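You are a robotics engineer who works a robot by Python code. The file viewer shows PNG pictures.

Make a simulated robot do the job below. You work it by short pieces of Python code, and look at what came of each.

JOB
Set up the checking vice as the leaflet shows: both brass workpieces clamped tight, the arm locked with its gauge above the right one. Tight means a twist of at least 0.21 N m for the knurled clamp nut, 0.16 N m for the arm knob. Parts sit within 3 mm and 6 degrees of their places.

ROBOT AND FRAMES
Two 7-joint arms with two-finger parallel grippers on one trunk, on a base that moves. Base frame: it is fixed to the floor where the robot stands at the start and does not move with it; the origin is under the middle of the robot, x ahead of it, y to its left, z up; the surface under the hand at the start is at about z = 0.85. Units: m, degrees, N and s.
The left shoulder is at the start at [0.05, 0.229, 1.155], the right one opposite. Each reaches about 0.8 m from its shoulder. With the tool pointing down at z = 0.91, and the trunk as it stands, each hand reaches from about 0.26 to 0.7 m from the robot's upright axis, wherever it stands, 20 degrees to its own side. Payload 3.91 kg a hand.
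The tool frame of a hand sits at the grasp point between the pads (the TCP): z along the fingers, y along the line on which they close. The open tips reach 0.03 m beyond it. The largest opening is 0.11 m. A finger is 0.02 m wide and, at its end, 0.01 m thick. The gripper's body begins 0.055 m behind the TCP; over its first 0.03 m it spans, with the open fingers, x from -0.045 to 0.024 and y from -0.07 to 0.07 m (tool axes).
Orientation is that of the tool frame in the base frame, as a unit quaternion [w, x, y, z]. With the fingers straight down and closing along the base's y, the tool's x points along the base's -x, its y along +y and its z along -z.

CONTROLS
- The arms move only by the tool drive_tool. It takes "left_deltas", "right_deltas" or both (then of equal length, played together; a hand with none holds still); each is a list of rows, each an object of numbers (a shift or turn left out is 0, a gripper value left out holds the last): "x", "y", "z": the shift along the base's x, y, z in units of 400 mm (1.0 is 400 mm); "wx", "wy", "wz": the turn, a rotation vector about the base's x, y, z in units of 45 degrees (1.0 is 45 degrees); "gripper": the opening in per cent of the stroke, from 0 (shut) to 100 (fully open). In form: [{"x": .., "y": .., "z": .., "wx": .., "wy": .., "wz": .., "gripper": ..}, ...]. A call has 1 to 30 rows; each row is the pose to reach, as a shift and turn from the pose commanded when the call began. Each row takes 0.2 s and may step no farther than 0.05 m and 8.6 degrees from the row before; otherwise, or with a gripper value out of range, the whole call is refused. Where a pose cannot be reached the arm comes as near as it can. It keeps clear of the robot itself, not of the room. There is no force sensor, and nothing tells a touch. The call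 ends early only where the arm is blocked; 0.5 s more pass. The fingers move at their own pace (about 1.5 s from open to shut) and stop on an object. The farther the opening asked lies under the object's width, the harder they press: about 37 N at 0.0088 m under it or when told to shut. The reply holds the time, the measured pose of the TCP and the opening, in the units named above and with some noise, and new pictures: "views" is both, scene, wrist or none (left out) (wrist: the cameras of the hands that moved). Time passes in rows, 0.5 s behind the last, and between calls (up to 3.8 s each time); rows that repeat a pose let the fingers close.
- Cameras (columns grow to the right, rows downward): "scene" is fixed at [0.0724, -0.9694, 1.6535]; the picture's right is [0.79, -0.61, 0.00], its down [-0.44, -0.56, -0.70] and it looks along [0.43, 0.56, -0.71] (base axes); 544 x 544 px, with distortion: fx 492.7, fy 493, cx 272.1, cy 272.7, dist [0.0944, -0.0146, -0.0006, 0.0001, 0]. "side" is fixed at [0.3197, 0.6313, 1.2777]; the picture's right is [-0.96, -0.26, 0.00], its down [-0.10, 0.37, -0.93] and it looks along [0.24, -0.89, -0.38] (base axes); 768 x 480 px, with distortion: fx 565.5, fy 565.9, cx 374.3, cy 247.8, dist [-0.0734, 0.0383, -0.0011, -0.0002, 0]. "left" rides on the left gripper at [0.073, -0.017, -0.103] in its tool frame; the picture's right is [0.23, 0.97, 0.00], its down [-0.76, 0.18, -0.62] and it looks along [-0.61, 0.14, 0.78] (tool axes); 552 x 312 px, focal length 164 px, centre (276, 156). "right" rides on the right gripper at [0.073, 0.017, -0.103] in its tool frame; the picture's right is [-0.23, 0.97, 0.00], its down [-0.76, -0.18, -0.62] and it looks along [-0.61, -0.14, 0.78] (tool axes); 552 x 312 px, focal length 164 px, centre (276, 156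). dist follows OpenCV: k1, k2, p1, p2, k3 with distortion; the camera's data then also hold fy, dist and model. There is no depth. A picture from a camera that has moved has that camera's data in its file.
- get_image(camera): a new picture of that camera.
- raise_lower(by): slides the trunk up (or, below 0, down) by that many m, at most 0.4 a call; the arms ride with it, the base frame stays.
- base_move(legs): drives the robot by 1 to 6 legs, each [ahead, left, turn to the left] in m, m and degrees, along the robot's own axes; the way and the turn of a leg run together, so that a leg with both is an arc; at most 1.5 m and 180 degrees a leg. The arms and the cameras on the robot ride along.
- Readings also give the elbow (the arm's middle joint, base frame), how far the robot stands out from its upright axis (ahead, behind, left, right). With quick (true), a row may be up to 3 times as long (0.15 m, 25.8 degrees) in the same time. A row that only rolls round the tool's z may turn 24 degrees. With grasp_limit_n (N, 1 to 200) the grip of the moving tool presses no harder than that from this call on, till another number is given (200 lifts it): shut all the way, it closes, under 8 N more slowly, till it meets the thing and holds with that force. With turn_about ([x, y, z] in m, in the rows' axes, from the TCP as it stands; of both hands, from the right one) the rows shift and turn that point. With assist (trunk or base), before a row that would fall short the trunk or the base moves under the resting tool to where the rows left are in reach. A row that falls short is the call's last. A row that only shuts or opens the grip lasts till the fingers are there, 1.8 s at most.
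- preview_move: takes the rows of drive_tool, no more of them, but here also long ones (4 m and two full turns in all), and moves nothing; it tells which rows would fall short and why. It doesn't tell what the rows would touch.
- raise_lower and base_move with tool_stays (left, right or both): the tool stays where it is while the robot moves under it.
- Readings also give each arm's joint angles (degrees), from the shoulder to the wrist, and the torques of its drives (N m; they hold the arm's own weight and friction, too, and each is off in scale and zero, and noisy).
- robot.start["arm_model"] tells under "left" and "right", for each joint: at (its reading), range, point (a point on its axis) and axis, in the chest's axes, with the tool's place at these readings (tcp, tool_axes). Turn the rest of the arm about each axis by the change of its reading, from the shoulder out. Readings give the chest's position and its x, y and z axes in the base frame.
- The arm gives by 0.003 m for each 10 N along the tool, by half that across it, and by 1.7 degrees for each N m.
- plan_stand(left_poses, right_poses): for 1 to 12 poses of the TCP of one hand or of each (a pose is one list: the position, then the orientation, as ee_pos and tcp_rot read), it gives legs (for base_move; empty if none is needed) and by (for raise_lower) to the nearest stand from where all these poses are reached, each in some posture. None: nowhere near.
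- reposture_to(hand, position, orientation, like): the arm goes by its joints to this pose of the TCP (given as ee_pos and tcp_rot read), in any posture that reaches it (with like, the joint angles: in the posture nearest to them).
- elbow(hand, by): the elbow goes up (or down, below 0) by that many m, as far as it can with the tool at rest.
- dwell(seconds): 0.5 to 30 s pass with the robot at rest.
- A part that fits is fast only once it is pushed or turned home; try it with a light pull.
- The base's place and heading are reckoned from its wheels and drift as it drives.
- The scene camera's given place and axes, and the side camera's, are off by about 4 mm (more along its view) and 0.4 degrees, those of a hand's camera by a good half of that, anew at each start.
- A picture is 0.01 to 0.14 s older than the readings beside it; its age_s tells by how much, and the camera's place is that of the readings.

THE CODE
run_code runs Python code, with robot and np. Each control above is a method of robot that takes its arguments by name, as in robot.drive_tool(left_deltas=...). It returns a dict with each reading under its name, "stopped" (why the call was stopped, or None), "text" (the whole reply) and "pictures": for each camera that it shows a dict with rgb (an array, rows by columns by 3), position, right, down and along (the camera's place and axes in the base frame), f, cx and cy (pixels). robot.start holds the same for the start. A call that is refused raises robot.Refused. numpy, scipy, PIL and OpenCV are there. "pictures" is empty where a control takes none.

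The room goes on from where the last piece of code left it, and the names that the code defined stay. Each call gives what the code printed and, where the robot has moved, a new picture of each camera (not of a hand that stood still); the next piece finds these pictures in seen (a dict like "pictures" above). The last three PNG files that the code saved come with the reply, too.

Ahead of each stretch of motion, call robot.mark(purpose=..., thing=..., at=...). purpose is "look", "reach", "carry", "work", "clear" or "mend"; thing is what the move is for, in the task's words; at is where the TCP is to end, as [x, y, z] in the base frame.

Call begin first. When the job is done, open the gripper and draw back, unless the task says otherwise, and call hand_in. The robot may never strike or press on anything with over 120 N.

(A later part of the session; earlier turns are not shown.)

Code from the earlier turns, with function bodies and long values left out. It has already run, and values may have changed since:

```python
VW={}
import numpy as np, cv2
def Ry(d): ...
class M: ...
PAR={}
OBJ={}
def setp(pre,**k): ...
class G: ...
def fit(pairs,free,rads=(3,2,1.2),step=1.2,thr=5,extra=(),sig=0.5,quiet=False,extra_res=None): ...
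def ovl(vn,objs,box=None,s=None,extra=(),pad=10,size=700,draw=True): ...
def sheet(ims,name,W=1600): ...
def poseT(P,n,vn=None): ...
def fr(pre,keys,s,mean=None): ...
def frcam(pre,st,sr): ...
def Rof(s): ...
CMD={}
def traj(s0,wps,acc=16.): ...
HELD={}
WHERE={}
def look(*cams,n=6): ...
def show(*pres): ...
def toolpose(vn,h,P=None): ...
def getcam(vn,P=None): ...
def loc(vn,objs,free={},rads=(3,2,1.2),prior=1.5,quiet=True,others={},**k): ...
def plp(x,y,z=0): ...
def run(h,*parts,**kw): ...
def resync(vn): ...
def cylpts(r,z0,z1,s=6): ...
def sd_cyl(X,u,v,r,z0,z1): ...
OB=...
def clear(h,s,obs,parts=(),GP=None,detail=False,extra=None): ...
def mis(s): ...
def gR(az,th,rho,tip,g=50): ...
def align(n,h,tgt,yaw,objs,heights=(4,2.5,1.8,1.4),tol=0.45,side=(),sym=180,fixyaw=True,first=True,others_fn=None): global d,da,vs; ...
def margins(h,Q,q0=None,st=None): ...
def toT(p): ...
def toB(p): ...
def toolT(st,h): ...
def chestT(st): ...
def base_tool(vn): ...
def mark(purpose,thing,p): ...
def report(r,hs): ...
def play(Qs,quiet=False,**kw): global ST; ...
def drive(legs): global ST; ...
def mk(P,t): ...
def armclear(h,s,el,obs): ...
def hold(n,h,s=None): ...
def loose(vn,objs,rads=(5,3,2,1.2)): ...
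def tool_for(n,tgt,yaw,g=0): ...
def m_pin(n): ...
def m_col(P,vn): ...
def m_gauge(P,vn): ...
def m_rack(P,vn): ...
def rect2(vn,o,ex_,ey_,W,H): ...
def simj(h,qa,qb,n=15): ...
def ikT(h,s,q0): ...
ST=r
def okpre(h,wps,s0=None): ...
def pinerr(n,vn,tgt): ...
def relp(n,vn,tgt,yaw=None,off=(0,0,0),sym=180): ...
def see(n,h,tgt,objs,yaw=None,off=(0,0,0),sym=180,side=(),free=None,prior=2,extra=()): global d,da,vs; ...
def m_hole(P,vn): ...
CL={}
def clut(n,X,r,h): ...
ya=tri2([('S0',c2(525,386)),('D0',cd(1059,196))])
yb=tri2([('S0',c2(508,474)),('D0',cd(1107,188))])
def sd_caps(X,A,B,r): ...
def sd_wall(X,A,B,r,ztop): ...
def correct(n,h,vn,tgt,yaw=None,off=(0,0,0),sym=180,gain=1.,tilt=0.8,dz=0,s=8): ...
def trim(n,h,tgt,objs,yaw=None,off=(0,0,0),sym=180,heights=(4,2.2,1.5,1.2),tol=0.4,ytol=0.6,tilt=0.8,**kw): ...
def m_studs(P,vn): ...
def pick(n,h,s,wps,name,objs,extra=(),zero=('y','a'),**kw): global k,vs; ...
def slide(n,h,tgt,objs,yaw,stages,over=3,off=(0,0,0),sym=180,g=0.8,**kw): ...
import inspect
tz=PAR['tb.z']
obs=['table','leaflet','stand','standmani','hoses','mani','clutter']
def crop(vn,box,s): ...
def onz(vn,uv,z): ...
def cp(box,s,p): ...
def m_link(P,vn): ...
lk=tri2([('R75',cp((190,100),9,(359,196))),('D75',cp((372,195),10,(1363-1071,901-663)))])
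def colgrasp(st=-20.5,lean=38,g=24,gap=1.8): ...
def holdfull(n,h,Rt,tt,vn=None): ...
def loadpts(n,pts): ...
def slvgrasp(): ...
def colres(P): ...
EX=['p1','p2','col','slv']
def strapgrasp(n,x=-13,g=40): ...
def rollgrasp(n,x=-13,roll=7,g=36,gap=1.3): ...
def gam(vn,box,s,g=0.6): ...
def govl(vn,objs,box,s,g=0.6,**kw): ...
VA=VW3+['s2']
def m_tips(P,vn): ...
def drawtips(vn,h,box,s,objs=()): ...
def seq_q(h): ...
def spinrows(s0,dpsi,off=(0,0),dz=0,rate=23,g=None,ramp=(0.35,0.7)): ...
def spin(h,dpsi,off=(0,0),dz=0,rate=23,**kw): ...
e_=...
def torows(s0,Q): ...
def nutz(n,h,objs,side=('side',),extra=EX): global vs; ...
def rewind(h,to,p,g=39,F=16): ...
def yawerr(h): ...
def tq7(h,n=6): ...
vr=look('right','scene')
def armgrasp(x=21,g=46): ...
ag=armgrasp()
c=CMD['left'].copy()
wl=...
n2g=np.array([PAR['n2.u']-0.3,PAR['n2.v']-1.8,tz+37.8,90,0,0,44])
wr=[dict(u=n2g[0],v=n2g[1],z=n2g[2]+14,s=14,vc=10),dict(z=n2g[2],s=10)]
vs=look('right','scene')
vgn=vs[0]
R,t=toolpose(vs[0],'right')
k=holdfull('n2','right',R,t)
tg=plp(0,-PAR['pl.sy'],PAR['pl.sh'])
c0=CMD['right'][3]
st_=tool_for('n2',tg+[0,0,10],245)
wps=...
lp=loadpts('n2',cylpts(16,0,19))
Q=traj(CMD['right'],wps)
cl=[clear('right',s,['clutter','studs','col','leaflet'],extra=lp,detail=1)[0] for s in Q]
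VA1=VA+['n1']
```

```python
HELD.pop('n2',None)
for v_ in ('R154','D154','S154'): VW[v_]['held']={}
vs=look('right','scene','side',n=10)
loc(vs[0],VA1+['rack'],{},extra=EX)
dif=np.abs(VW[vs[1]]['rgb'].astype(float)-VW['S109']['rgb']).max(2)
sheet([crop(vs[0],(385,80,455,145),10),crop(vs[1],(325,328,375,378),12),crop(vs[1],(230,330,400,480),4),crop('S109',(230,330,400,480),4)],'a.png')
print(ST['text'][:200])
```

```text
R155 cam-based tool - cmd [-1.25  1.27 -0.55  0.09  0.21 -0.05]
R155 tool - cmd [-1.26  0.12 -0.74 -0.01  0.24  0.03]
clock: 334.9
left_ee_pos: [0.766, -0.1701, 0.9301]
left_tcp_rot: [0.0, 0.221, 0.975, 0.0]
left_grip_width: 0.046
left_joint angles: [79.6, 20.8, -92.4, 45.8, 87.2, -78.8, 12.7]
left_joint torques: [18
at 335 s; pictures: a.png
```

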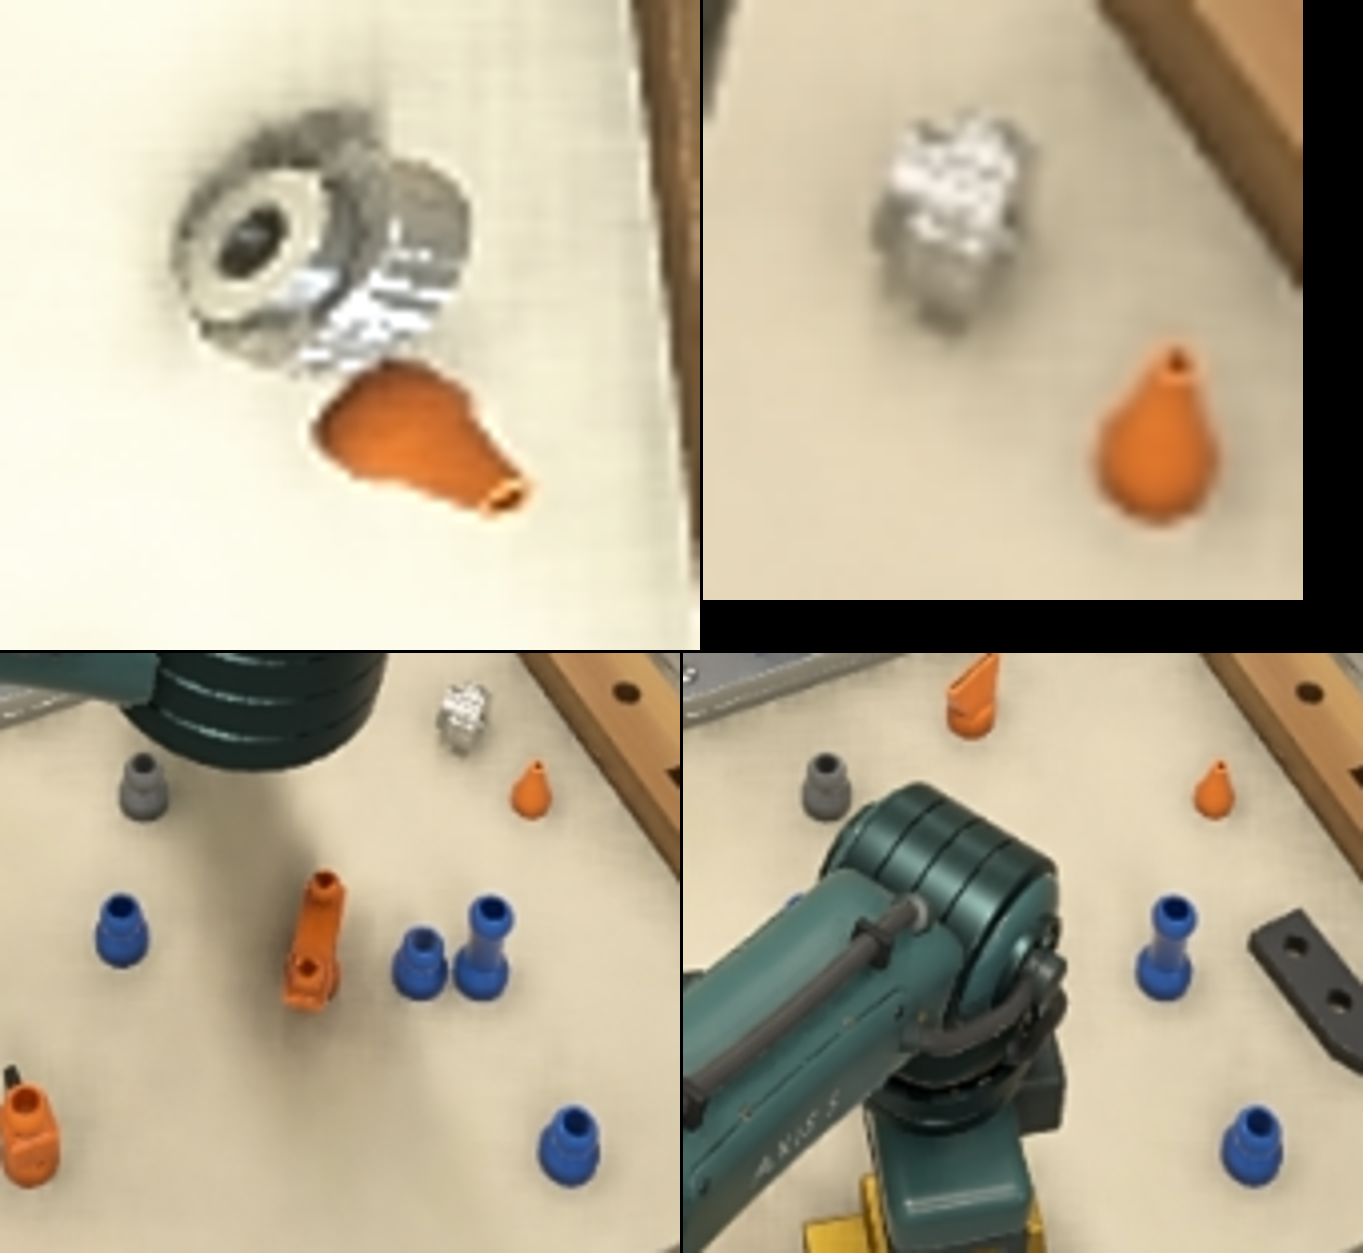

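```python
def nutfull(n):
    def f(P,vn):
        p=G(P,'NUT'); m=M(); m.cylinder(0,0,p.R,p.h0,p.H); m.circle((0,0,p.H),p.r); m.cylinder(0,0,p.rf,0,p.h0,top=False); m.circle((0,0,0),p.r); return m.at(*poseT(P,n,vn))
    return f
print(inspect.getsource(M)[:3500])
PAR['NUT.rf']=10.5
ft=onz(vs[0],cp((385,80),10,(253,243)),865.3); ce=onz(vs[1],cp((325,328),12,(252,215)),865.3); print(ft,ce)
lk=onz(vs[1],cp((230,330),4,(423,943-653)),879.5); print('link',lk,CL['long1'],CL['Ybase'],CL['cone1'],ya,yb)
```

```text
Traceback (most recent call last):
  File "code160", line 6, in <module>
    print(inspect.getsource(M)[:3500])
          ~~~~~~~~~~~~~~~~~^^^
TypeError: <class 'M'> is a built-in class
at 335 s; pictures: none, as the robot has not moved
```

```python
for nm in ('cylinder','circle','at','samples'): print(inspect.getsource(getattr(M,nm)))
PAR['NUT.rf']=10.5
ft=onz(vs[0],cp((385,80),10,(253,243)),865.3); ce=onz(vs[1],cp((325,328),12,(252,215)),865.3); print(ft,ce)
lk=onz(vs[1],cp((230,330),4,(423,943-653)),879.5); print('link',lk,CL['long1'],CL['Ybase'],CL['cone1'],ya,yb)
OBJ['n2old']=OBJ['n2']; OBJ['n2']=nutfull('n2')
for v_ in vs: VW[v_]['where']=dict(VW[v_]['where'],n2='n2f',link='linkg')
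WHERE['n2']='n2f'; WHERE['link']='linkg'; setp('linkg',u=lk[0],v=lk[1])
e_=(ce-ft)[:2]; setp('n2f',u=ft[0],v=ft[1],z=15.3,a=np.degrees(np.arctan2(e_[1],e_[0])),ty=90,tx=0); show('n2f')
sheet([ovl(vs[0],['n2'],box=(385,80,455,145),s=10),ovl(vs[1],['n2'],box=(325,328,375,378),s=12),ovl(vs[1],['link'],box=(315,385,365,425),s=12)],'a.png')
```

```text
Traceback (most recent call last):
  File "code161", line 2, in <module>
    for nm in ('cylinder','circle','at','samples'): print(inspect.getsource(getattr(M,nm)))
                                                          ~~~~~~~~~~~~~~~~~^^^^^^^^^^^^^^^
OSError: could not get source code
at 335 s; pictures: none, as the robot has not moved
```

```python
PAR['NUT.rf']=10.5
ft=onz(vs[0],cp((385,80),10,(253,243)),865.3); ce=onz(vs[1],cp((325,328),12,(252,215)),865.3); print(ft,ce)
lk=onz(vs[1],cp((230,330),4,(423,943-653)),879.5); print('link',lk,CL['long1'],CL['Ybase'],CL['cone1'],ya,yb)
OBJ['n2old']=OBJ['n2']; OBJ['n2']=nutfull('n2')
for v_ in vs: VW[v_]['where']=dict(VW[v_]['where'],n2='n2f',link='linkg')
WHERE['n2']='n2f'; WHERE['link']='linkg'; setp('linkg',u=lk[0],v=lk[1])
e_=(ce-ft)[:2]; setp('n2f',u=ft[0],v=ft[1],z=15.3,a=np.degrees(np.arctan2(e_[1],e_[0])),ty=90,tx=0); show('n2f')
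sheet([ovl(vs[0],['n2'],box=(385,80,455,145),s=10),ovl(vs[1],['n2'],box=(325,328,375,378),s=12),ovl(vs[1],['link'],box=(315,385,365,425),s=12)],'a.png')
```

```text
[ 676.2251 -420.6114  865.3   ] [ 682.0601 -431.6122  865.3   ]
link [ 598.1326 -540.4933  879.5   ] (np.float64(623.4689601111374), np.float64(-552.9160738134817), 12, 62) (np.float64(552.6445429516281), np.float64(-526.9898472685416), 12, 30) (np.float64(693.0102022082823), np.float64(-480.2746858804021), 10, 30) [ 567.8124 -503.9173  895.6022] [ 541.7671 -539.6867  896.3718]
n2f: u=676.23 v=-420.61 z=15.30 a=-62.06 ty=90.00 tx=0.00
at 335 s; pictures: a.png
```

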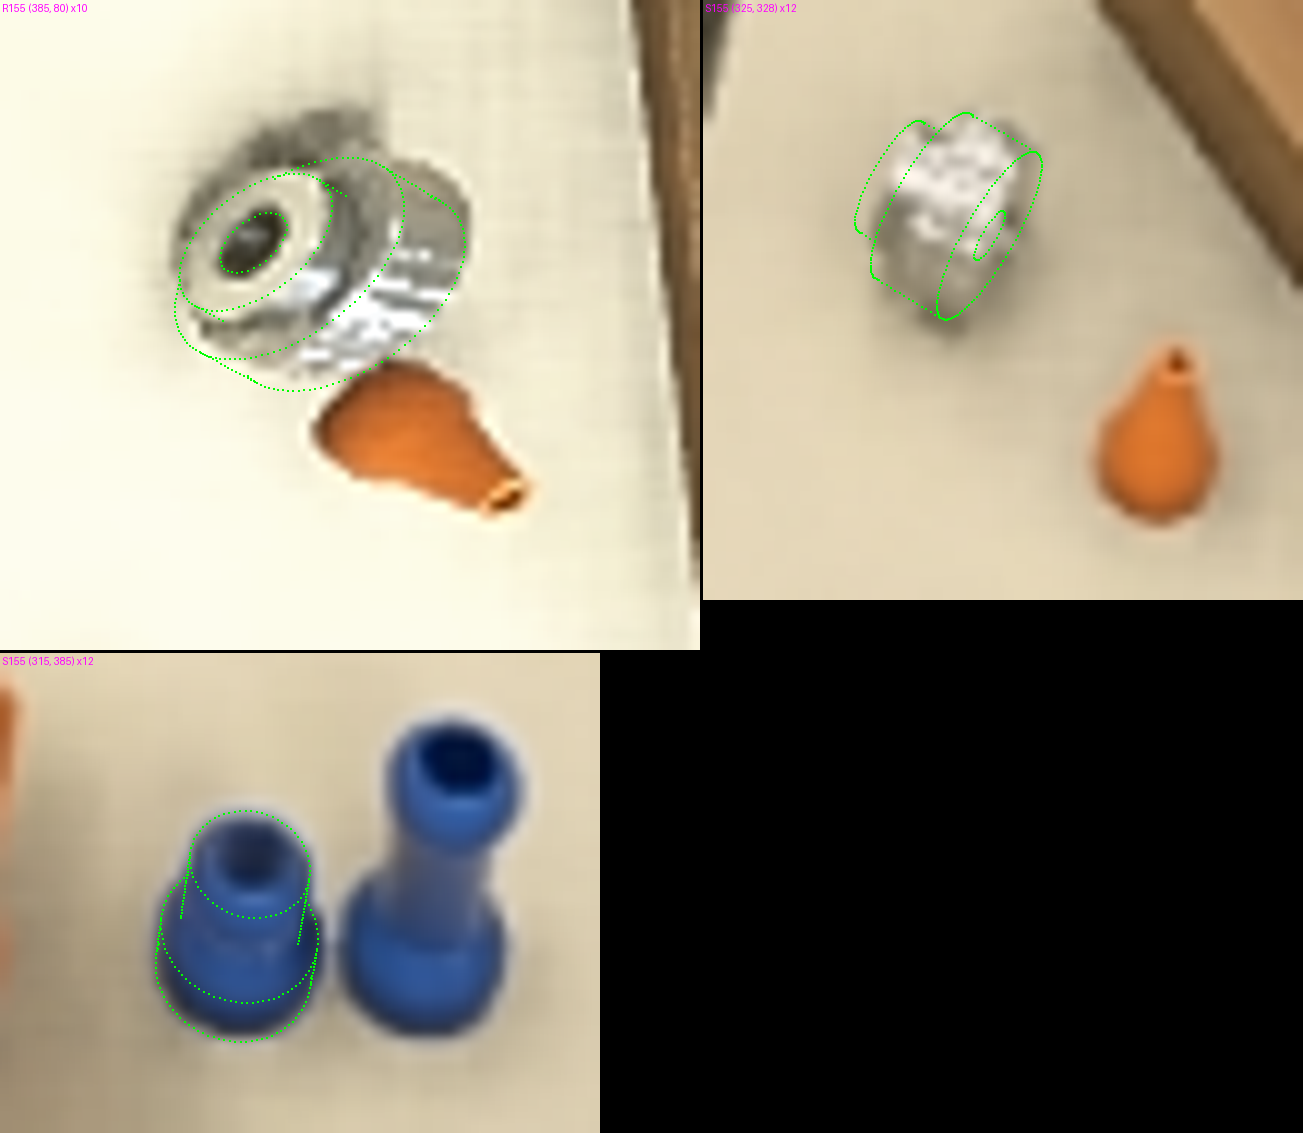

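```python
PAR['n2f.z']=14.9
fit({vs[0]:['n2'],vs[1]:['n2']},{**fr('n2f','u v',2),'n2f.a':6,'NUT.rf':1},thr=4)
fit({vs[1]:['link']},fr('linkg','u v',1))
OB['link']=lambda X:sd_cyl(X,PAR[WHERE['link']+'.u'],PAR[WHERE['link']+'.v'],11.8,tz,tz+30)
def nutgrasp(lean=35,c=7,g=44):
    a=PAR['n2f.a']; e=np.array([np.cos(np.radians(a)),np.sin(np.radians(a)),0]); C=np.array([PAR['n2f.u'],PAR['n2f.v'],tz+PAR['n2f.z']])+e*12.75
    s=np.r_[0,0,0,a,lean,0,g]; s[:3]=C+(c-30)*Rof(s)[:,2]; return s
sg=nutgrasp(); ob4=['table','leaflet','clutter','link','plate','rack','studs','ga','col']
print(sg,clear('right',sg,ob4,detail=5))
k=holdfull('n2','right',Rof(sg),sg[:3]); show(k)
c0=CMD['right'][3]; CMD['right'][3]=90; s_in=tool_for('n2',tg-[0,0,12],90); CMD['right'][3]=c0; HELD.pop('n2'); s_in[6]=42; print(s_in,clear('right',s_in,ob4,['s2','w2'],detail=5))
hv=sg.copy(); hv[2]+=42
c=CMD['right'].copy()
# first the long roll while rising and moving out, then the lean
n=13; f=(1-np.cos(np.linspace(0,1,n+1)[1:]*np.pi))/2
Qa=spinrows(c,-250,rate=23); f=(c[3]-Qa[:,3])/250
Qa[:,0]+=f*95; Qa[:,1]+=-f*105; Qa[:,2]+=18*np.sin(np.pi*np.minimum(1,f*1.15)); Qa[:,6]=np.minimum(44,f*90)
wps=[dict(p=hv[:3]+[-6,6,14],a=hv[3]+4,ty=hv[4]-3,tx=0,r=10),dict(p=hv[:3],a=hv[3],ty=hv[4])]
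Qall=np.r_[Qa,traj(Qa[-1],wps)]
print(len(Qall),[clear('right',s,ob4,detail=1)[0] for s in Qall[::3]])
print(robot.preview_move(right_deltas=torows(c,np.r_[Qall,sg[None]]))['text'])
mm=margins('right',np.r_[Qall,sg[None]]); print(np.round(mm[-1][0]),min(m[2] for m in mm))
sheet([ovl(vs[0],['n2'],box=(385,80,455,145),s=10),ovl(vs[1],['n2'],box=(325,328,375,378),s=12)],'a.png')
```

```text
R155/n2 n206 e0.38 S155/n2 n178 e0.83
n2f: u=675.97(0.13) v=-421.16(0.16) a=-50.54(0.78) 
NUT: rf=11.16(0.16) 
S155/link n145 e0.48
linkg: u=598.24(0.24) v=-540.46(0.27) 
[ 692.4571 -441.1877  883.6984  -50.5379   35.        0.       44.    ] [(('fing', 'table'), 3.4), (('fing', 'rack'), 4.4), (('fing', 'clutter'), 8.1), (('body', 'rack'), 26.4), (('body', 'ga'), 29.2)]
hn2_155: x=10.44 y=-0.00 z=30.31 ty=55.00 tx=0.00 a=-0.00
[ 531.0905 -300.1933  968.2511   90.      -55.        0.       42.    ] [(('fing', 's2'), 11.1), (('fing', 'studs'), 16.0), (('fing', 'w2'), 21.7), (('fing', 'col'), 44.6), (('body', 's2'), 55.4)]
24 [(('fing', 'studs'), 19.6), (('fing', 'studs'), 35.3), (('fing', 'studs'), 59.1), (('fing', 'studs'), 68.3), (('fing', 'clutter'), 81.8), (('fing', 'clutter'), 67.4), (('fing', 'clutter'), 56.9), (('fing', 'rack'), 40.2)]
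every row is in reach
[ 68.  29. -85.  41. 112. -90.  58.] 19.812476969586214
at 335 s; pictures: scene, side, a.png
```

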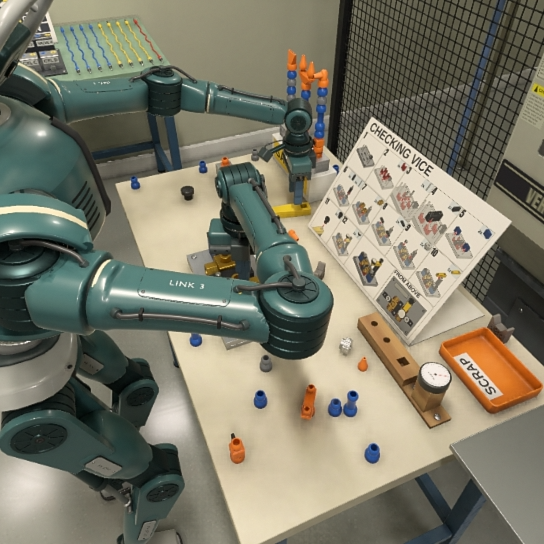

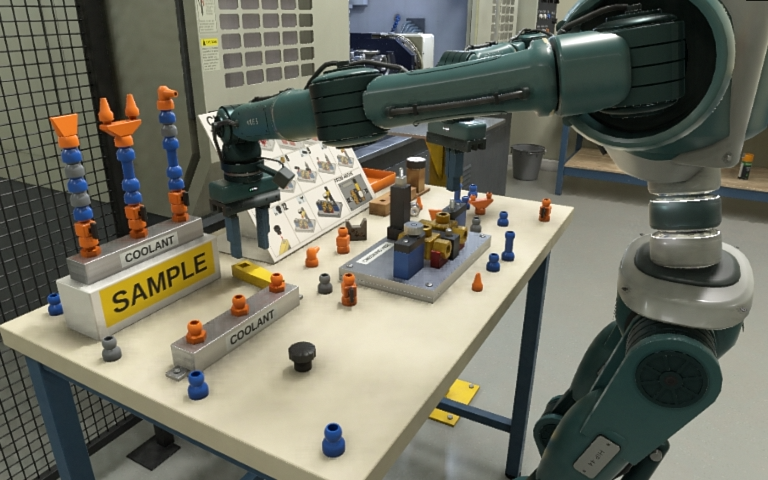

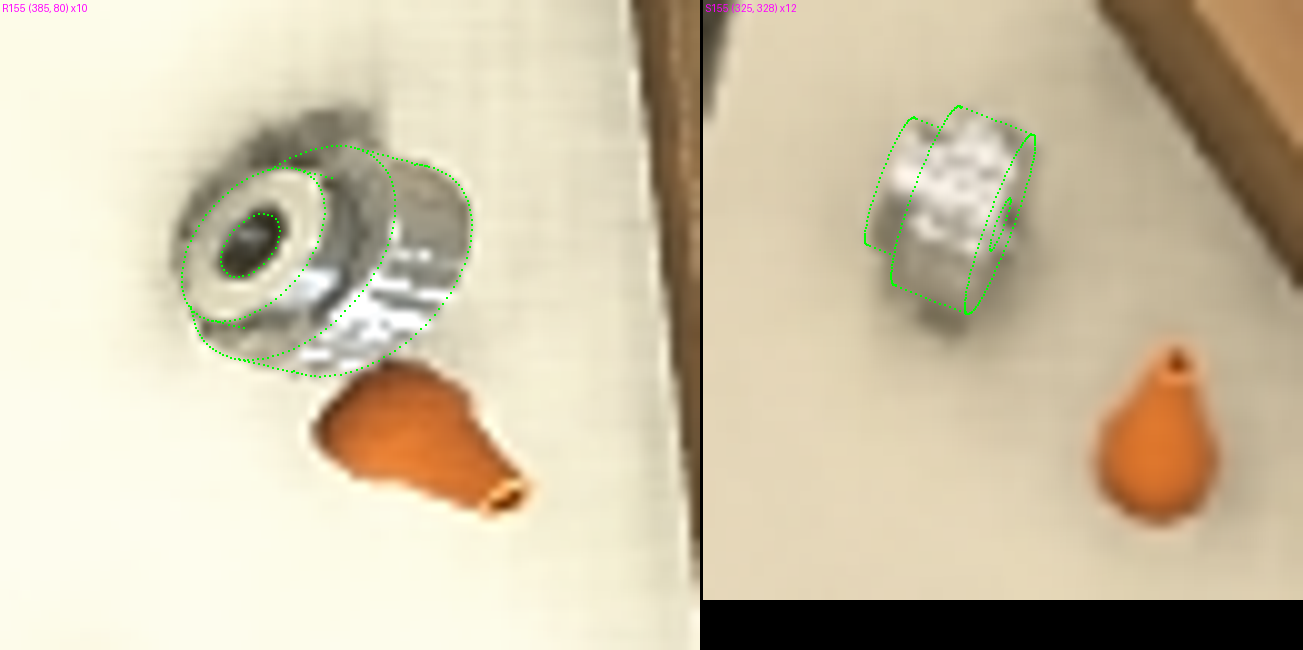

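```python
Qall[:,6]=np.minimum(Qall[:,6],39)
mark('mend','second knurled clamp nut',sg)
try: play({'right':Qall})
except robot.Refused as e_:
    print('refused',e_)
    run('right',[dict(u=626,v=-386,z=1010,a=-5,g=39,r=30,s=47)]+wps)
vs=look('right','scene','side')
loc(vs[0],['plate','n2'],{**fr('n2f','u v',2),'n2f.a':3},extra=['col','slv','b2','s2'],others={'R155':['n2'],'S155':['n2']}); show('n2f')
sheet([ovl(vs[0],['n2','plate'],box=(190,20,380,170),s=6),ovl(vs[1],['n2'],box=(315,300,395,378),s=8)],'a.png')
```

```text
refused row 2 steps farther than a row can; nothing moved
right cmd [ 692.5 -441.2  925.7  -50.5   35.     0.    39. ] err [-1.7  3.8  0.1 -0.2  0.  -0.2] grip 39.0 q [68.5, 33.2, -74.9, 49.4, 106.2, -95.5, 65.0] tq [16.19, 2.33, 4.99, 1.86, 0.44, -0.3, -0.01] elbow [ 471. -582. 1138.]
t 344.4 chest [ 165. -202. 1229.] stopped None {"right joints allow a turn about the tool's z of": [110.0, -230.0]}
R156 cam-based tool - cmd [-1.86  3.88 -0.02 -0.15  0.1  -0.04]
R156 tool - cmd [-1.84  2.6  -2.96 -0.28  0.04 -0.09]
n2f: u=676.09 v=-421.29 z=14.90 a=-50.60 ty=90.00 tx=0.00
at 344 s; pictures: scene, right, side, a.png
```

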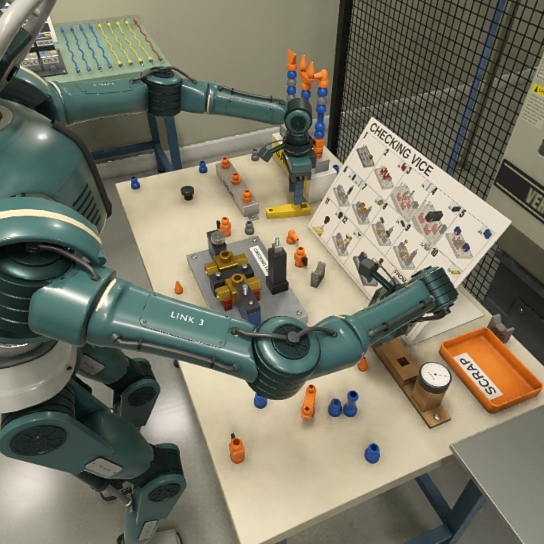

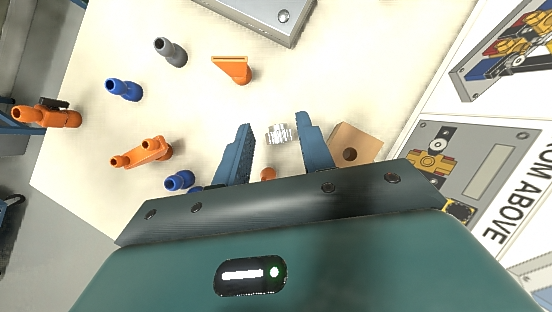

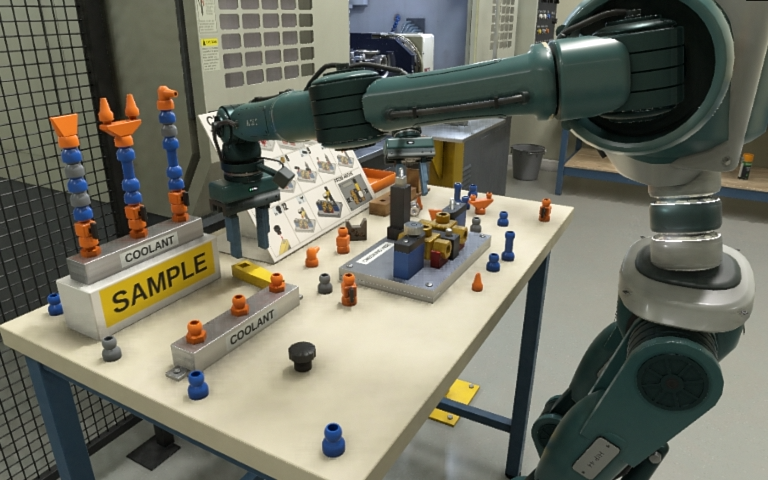

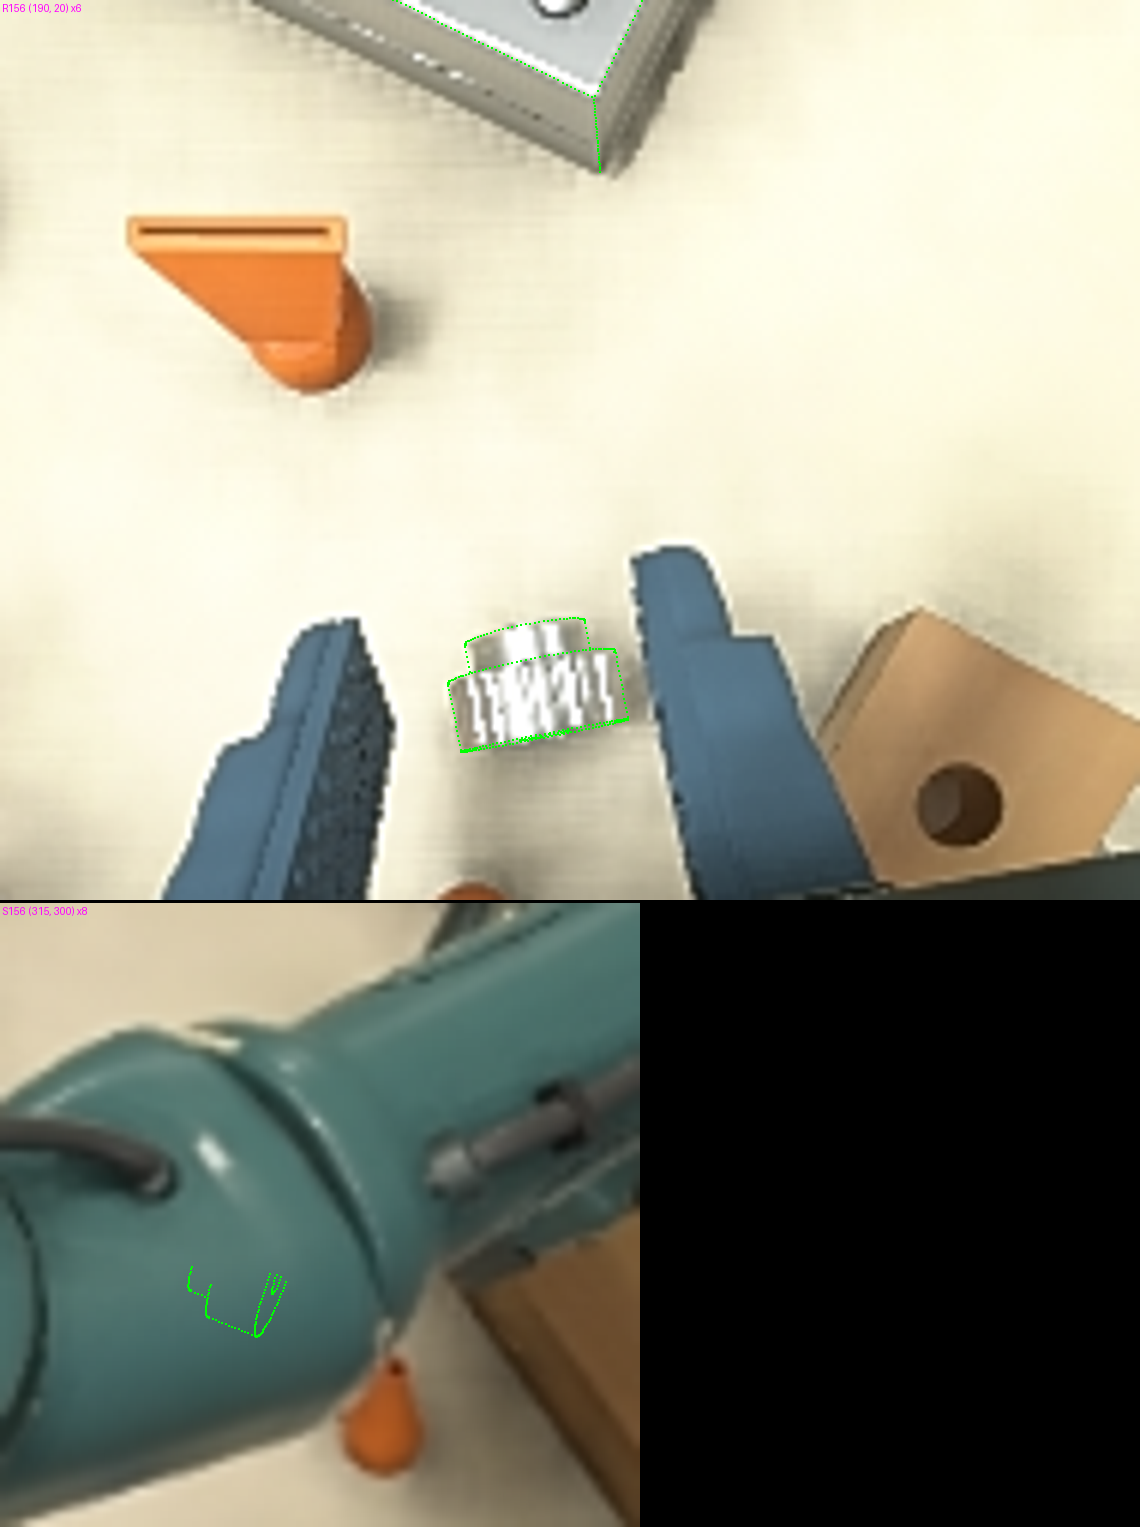

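```python
fit({vs[0]:['n2','plate','rack'],'R155':['n2'],'S155':['n2']},{**frcam(vs[0],1.5,.1),vs[0]+'.tz':(.5,0.),**fr('n2f','u v',1),'n2f.a':3},extra=['col','slv','b2','s2'])
R,t=toolpose(vs[0],'right'); er=t-CMD['right'][:3]; print(er)
sg=nutgrasp(g=39); print(sg,clear('right',sg,ob4,detail=4))
run('right',[dict(u=sg[0]-0.6*er[0],v=sg[1]-0.6*er[1],a=sg[3]+0.2,z=sg[2]+16,s=16,vc=10),dict(z=sg[2]+0.3,s=8)])
vs=look('right','side')
fit({vs[0]:['n2','plate','rack']},{**frcam(vs[0],1.5,.1),vs[0]+'.tz':(.5,0.),**fr('n2f','u v',.3),'n2f.a':2},extra=['col','slv','b2','s2'])
R,t=toolpose(vs[0],'right'); print('tool-target (tool axes)',R.T@(t-nutgrasp()[:3]),t-nutgrasp()[:3])
sheet([drawtips(vs[0],'right',(200,40,400,190),6,['n2','rack'])],'a.png')
```

```text
R156/n2 n196 e0.54 R156/plate n111 e0.15 R156/rack n81 e0.15 R155/n2 n209 e0.62 S155/n2 n176 e0.55
R156: tx=0.47(0.15) ty=-1.85(0.11) tz=-1.32(0.22) rx=-0.14(0.09) ry=-0.07(0.09) rz=-0.07(0.04) 
n2f: u=676.25(0.11) v=-421.85(0.11) a=-50.08(0.48) 
[-1.3923  2.0259 -1.3408]
[ 692.8937 -441.7509  883.6984  -50.0816   35.        0.       39.    ] [(('fing', 'table'), 3.4), (('fing', 'rack'), 5.8), (('fing', 'clutter'), 7.5), (('body', 'rack'), 26.4)]
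right cmd [ 693.7 -443.   884.   -49.9   35.     0.    39. ] err [-1.6  1.5 -1.1 -0.1 -0.1  0.1] grip 39.0 q [65.6, 29.2, -75.0, 41.0, 104.2, -93.6, 58.6] tq [15.94, 2.31, 4.05, 1.51, 0.48, -0.25, -0.03] elbow [ 476. -565. 1118.]
t 345.7 chest [ 165. -202. 1229.] stopped None {"right joints allow a turn about the tool's z of": [110.0, -230.0]}
R157 cam-based tool - cmd [-0.78  1.79 -0.44 -0.17 -0.06  0.13]
R157/n2 n191 e0.57 R157/plate n13 e0.37 R157/rack n102 e0.15
R157: tx=-0.41(0.12) ty=-1.19(0.11) tz=0.57(0.29) rx=-0.01(0.10) ry=-0.03(0.09) rz=-0.07(0.07) 
n2f: u=676.71(0.16) v=-421.86(0.14) a=-51.08(0.46) 
tool-target (tool axes) [ 0.2924 -0.5688 -0.3307] [-0.4701 -0.326   0.4373]
at 346 s; pictures: scene, right, side, a.png
```

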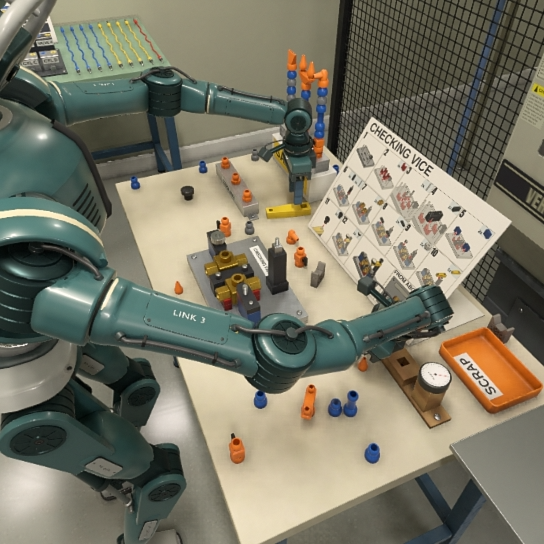

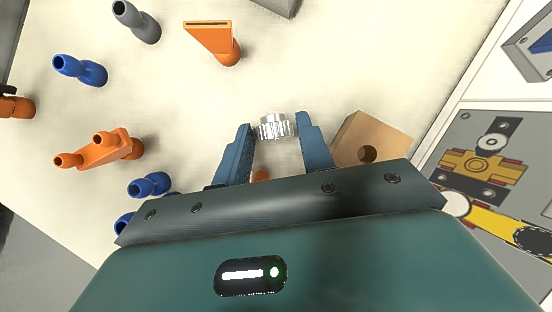

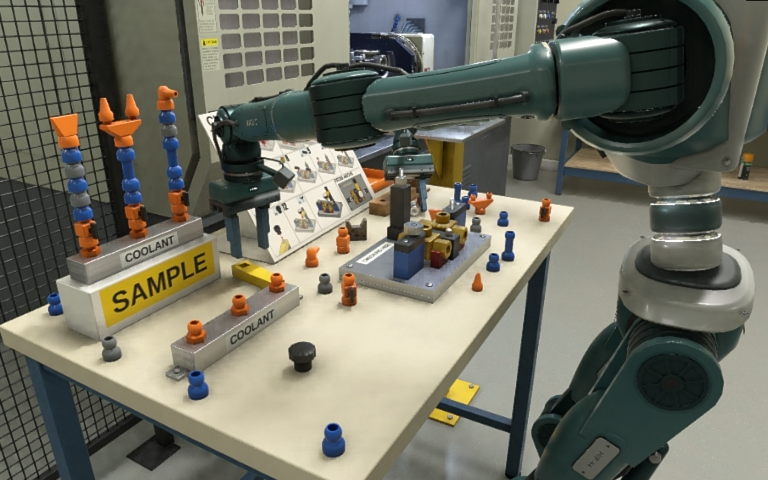

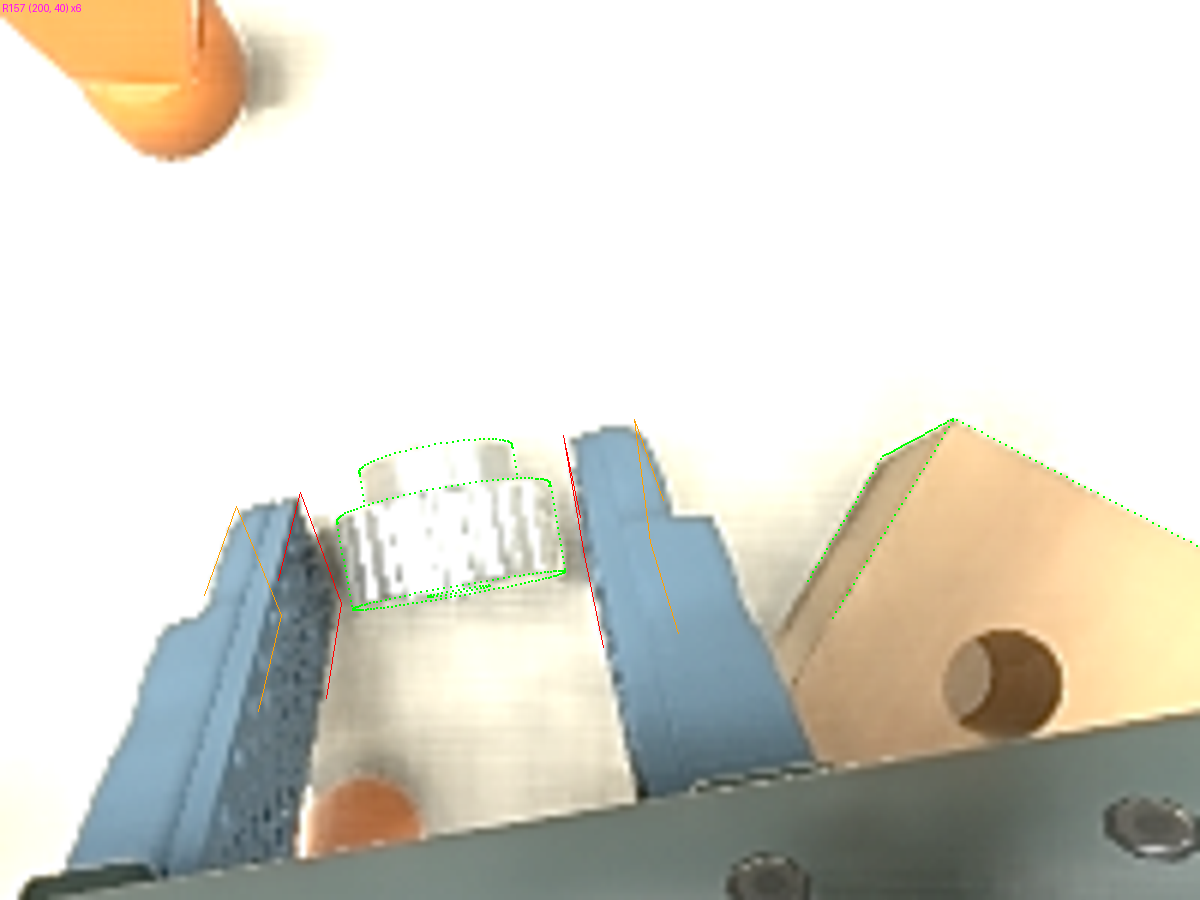

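```python
run('right',dict(g=0,n=2))
vs=look('right'); vgn=vs[0]
fit({vs[0]:['n2','plate','rack']},{**frcam(vs[0],1.5,.1),vs[0]+'.tz':(.5,0.),**fr('n2f','u v',.7),'n2f.a':2},extra=['col','slv','b2','s2'])
R,t=toolpose(vs[0],'right'); k=holdfull('n2','right',R,t); show(k); resync(vs[0])
# the pads square the nut: keep only the pitch
Ro=poseT(PAR,'n2f')[0]; ctr=R.T@(poseT(PAR,'n2f')[1]+Ro[:,2]*12.75-t); PAR[k+'.tx']=0; PAR[k+'.a']=0
ax=Ry(PAR[k+'.ty'])@np.array([0,0,-1.]); o_=ctr-ax*12.75; setp(k,x=o_[0],y=0,z=o_[2]); show(k); print(ctr)
c0=CMD['right'][3]; CMD['right'][3]=90; s_hv=tool_for('n2',tg+[0,0,11],90); CMD['right'][3]=c0; print(s_hv)
w2=[dict(dz=40,s=22,r=18),dict(u=610,v=-375,z=985,a=15,ty=-5,r=50,s=44),dict(p=s_hv[:3]+[5,-8,14],a=s_hv[3]-3,ty=s_hv[4]+3,tx=0,r=12,s=44),dict(p=s_hv[:3],a=s_hv[3],ty=s_hv[4],s=12)]
lp=loadpts('n2',cylpts(16,0,19))
Q=traj(CMD['right'],w2); cl=[clear('right',s,ob4,['s2'],extra=lp,detail=1)[0] for s in Q[2:]]; print(len(Q),cl[::3])
if min(c_[1] for c_ in cl)>5 and okpre('right',w2):
    run('right',w2)
    see('n2','right',tg,VA1,side=('side','scene'),extra=EX)
    sheet([govl(vgn,['n2'],(240,95,310,160),8,g=1),govl(vs[0],['n2','studs'],(240,65,310,160),8,g=1),govl(vs[1],['n2','studs'],(435,175,480,225),10,g=.8),ovl(vs[0],VA1,box=(150,0,420,190),extra=['p1','p2','n2'],s=3),govl(vs[2],['n2','studs'],(220,255,270,310),9,g=.8)],'a.png')
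```

```text
right cmd [ 693.7 -443.   884.   -49.9   35.     0.     0. ] err [-1.6  1.5 -1.  -0.1 -0.1  0.1] grip 28.8 q [65.6, 29.2, -75.1, 41.0, 104.2, -93.6, 58.6] tq [15.89, 1.8, 4.1, 1.43, 0.52, -0.33, -0.03] elbow [ 476. -565. 1118.]
t 346.7 chest [ 165. -202. 1229.] stopped None {"right joints allow a turn about the tool's z of": [110.0, -230.0]}
R158 cam-based tool - cmd [-0.79  1.81 -0.33 -0.18 -0.08  0.12]
R158/n2 n150 e0.55 R158/plate n13 e0.36 R158/rack n115 e0.18
R158: tx=-0.33(0.12) ty=-1.25(0.12) tz=-0.28(0.31) rx=-0.04(0.10) ry=-0.02(0.09) rz=-0.05(0.07) 
n2f: u=676.49(0.23) v=-422.08(0.18) a=-52.57(0.52) 
hn2_158: x=10.68 y=0.60 z=30.03 ty=55.12 tx=-2.39 a=-0.09
hn2_158: x=10.69 y=0.00 z=30.03 ty=55.12 tx=0.00 a=0.00
[ 0.2278  0.0669 22.7434]
[ 531.0905 -299.8796  991.2525   90.      -55.1178    0.        0.    ]
27 [(('load', 'clutter'), 36.6), (('load', 'clutter'), 36.9), (('load', 'clutter'), 30.8), (('load', 'clutter'), 43.8), (('load', 's2'), 52.7), (('load', 's2'), 37.0), (('load', 'studs'), 29.0), (('load', 'studs'), 19.9), (('fing', 'studs'), 10.2)]
preview: every row is in reach | my margin 16 err 0.0 end q [ 54.  62. -75. 120. 110. -42. -54.]
right cmd [ 531.1 -299.9  991.3   90.   -55.1    0.     0. ] err [-0.7  1.7 -1.1 -0.1 -0.1 -0.1] grip 28.8 q [58.3, 62.4, -79.5, 119.8, 111.5, -39.5, -55.1] tq [10.02, 2.91, 6.36, 2.48, 0.45, 0.68, 0.01] elbow [ 354. -695. 1146.]
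t 352.6 chest [ 165. -202. 1229.] stopped None {"right joints allow a turn about the tool's z of": [270.0, -120.0]}
R159 cam-based tool - cmd [-0.21  1.29 -1.5  -0.2   0.13  0.02]
R159 tool - cmd [ 0.13 -1.75 -2.01 -0.11 -0.11 -0.19]
   n2 minus target [ 0.26 -1.7   9.03] yaw 0 up axis [-0.11 -0.11]
at 353 s; pictures: scene, right, side, a.png
```

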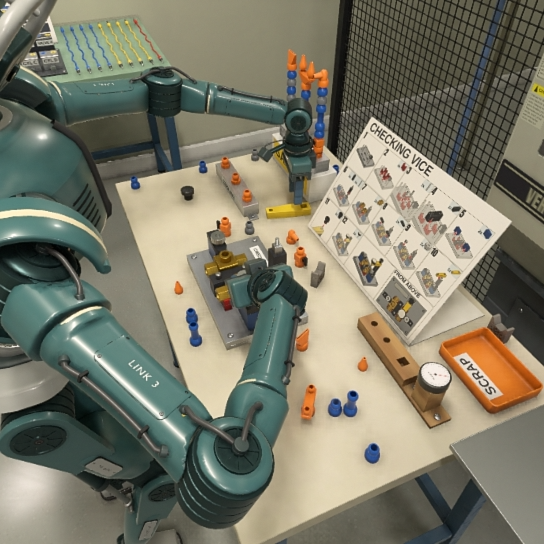

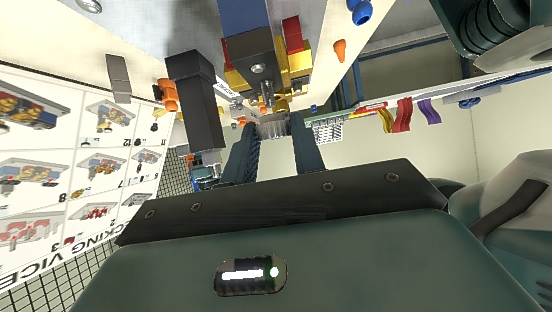

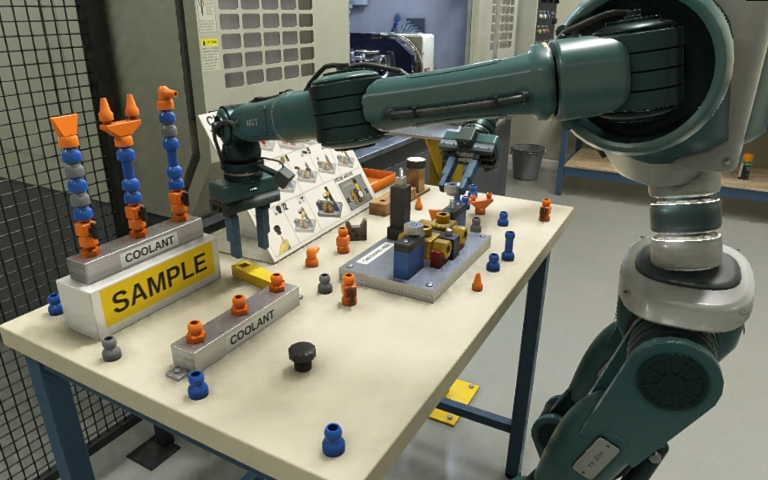

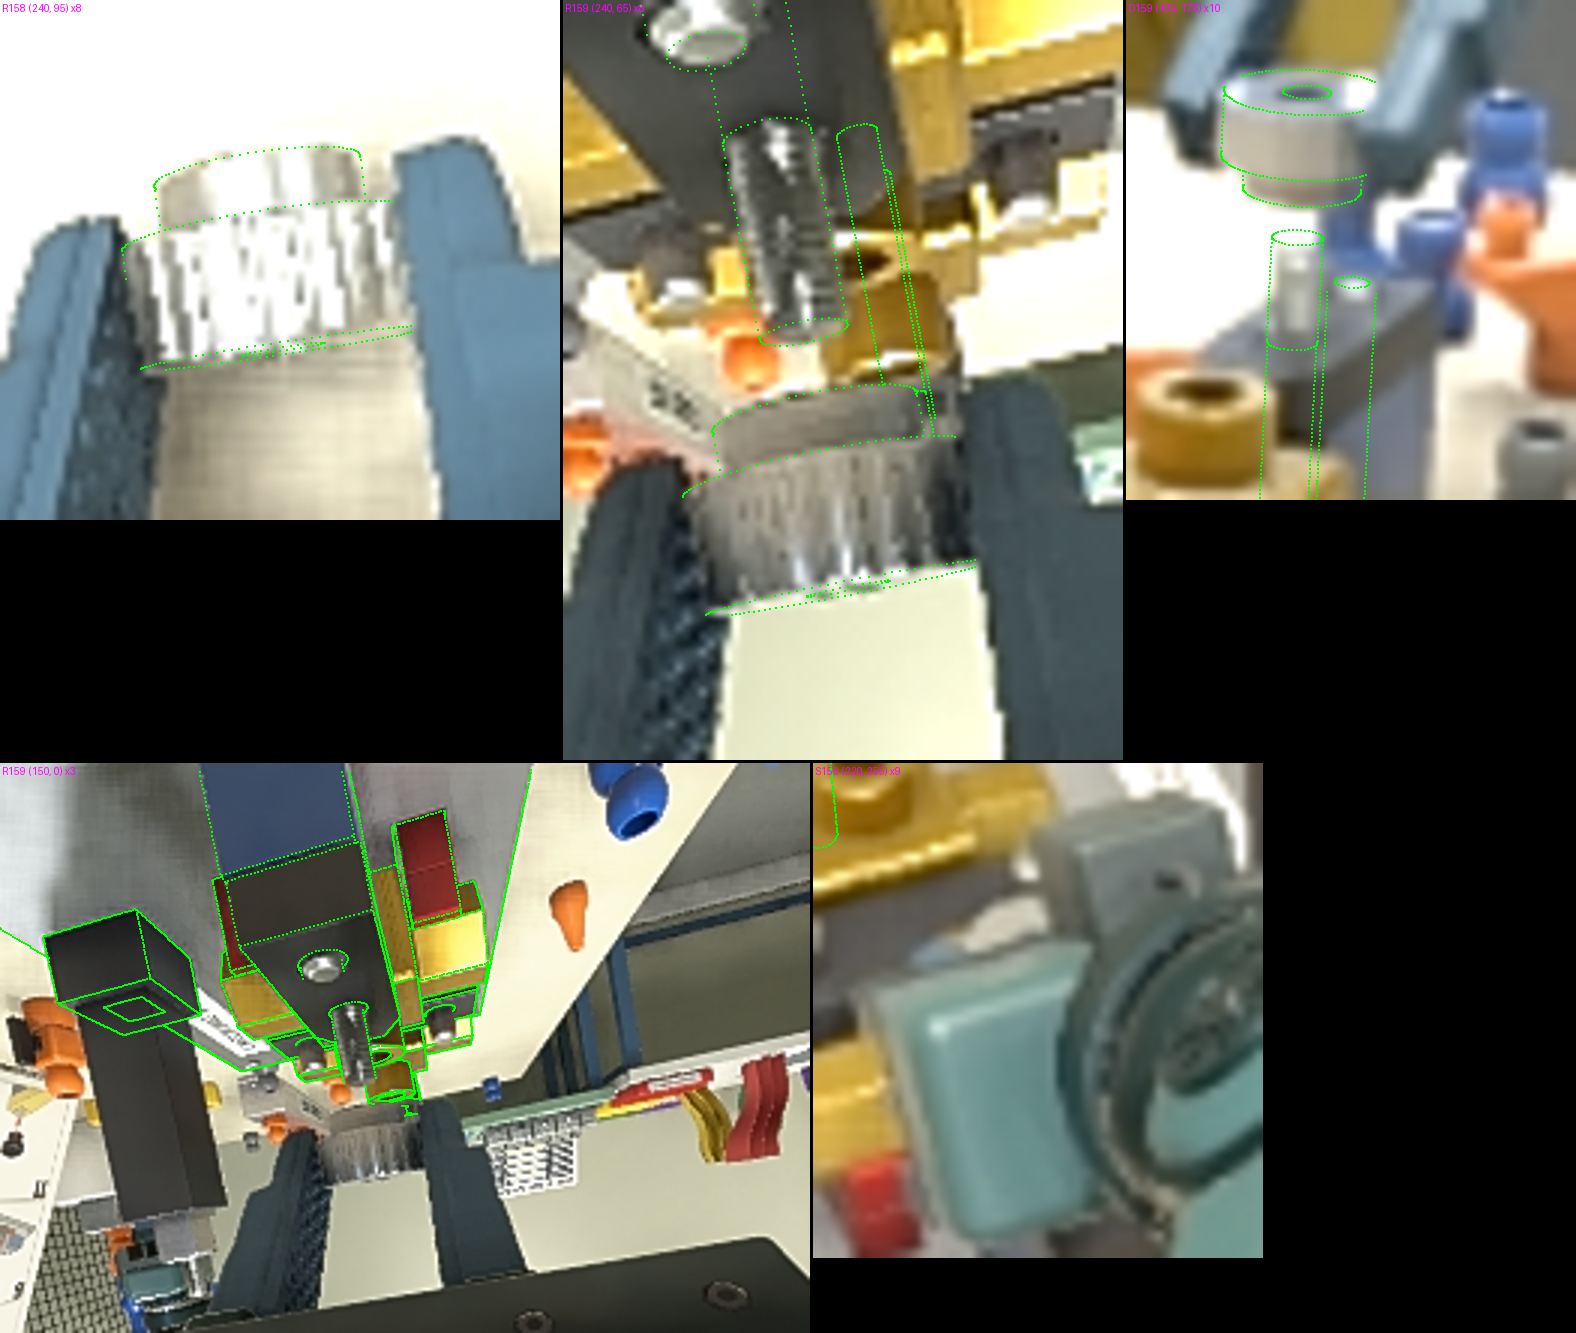

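```python
run('right',[dict(dv=0.7,du=-0.2,dz=-6,s=4)],quiet=True)
see('n2','right',tg,VA1,side=('side',),extra=EX)
# side view alone: where is the nut along the picture's horizontal?
def sideoff(vn,n,kk):
    sv_={k_:PAR[k_] for k_ in (kk+'.y',kk+'.x',kk+'.z')}; c=getcam(vn); p0=poseT(PAR,n,vn)[1]
    fit({vn:[n]},{kk+'.y':1.5,kk+'.x':1,kk+'.z':1},rads=(2,1.2),quiet=True); p1=poseT(PAR,n,vn)[1]; PAR.update(sv_)
    dpx=c.proj(p1)-c.proj(p0); J=np.array([c.proj(p0+e)-c.proj(p0) for e in np.eye(3)]).T; print('side px shift',dpx.round(2),'px per mm u,v,z',J.round(2).tolist()); return dpx,J
dpx,J=sideoff(vs[1],'n2',k)
sheet([govl(vs[0],['n2','studs'],(240,65,310,160),8,g=1),govl(vs[1],['n2','studs'],(435,175,480,225),14,g=.8),gam(vs[1],(435,175,480,225),14,g=1)],'a.png',W=1900)
```

```text
R160 cam-based tool - cmd [-0.4   1.42 -1.02 -0.25  0.04  0.07]
R160 tool - cmd [ 0.02 -1.18 -1.32 -0.07 -0.06 -0.22]
   n2 minus target [-0.04 -0.45  3.7 ] yaw 0 up axis [-0.13 -0.06]
side px shift [-0.25 -0.01] px per mm u,v,z [[-0.49, -0.2, 0.03], [-0.08, 0.14, -0.5]]
at 353 s; pictures: scene, right, side, a.png
```

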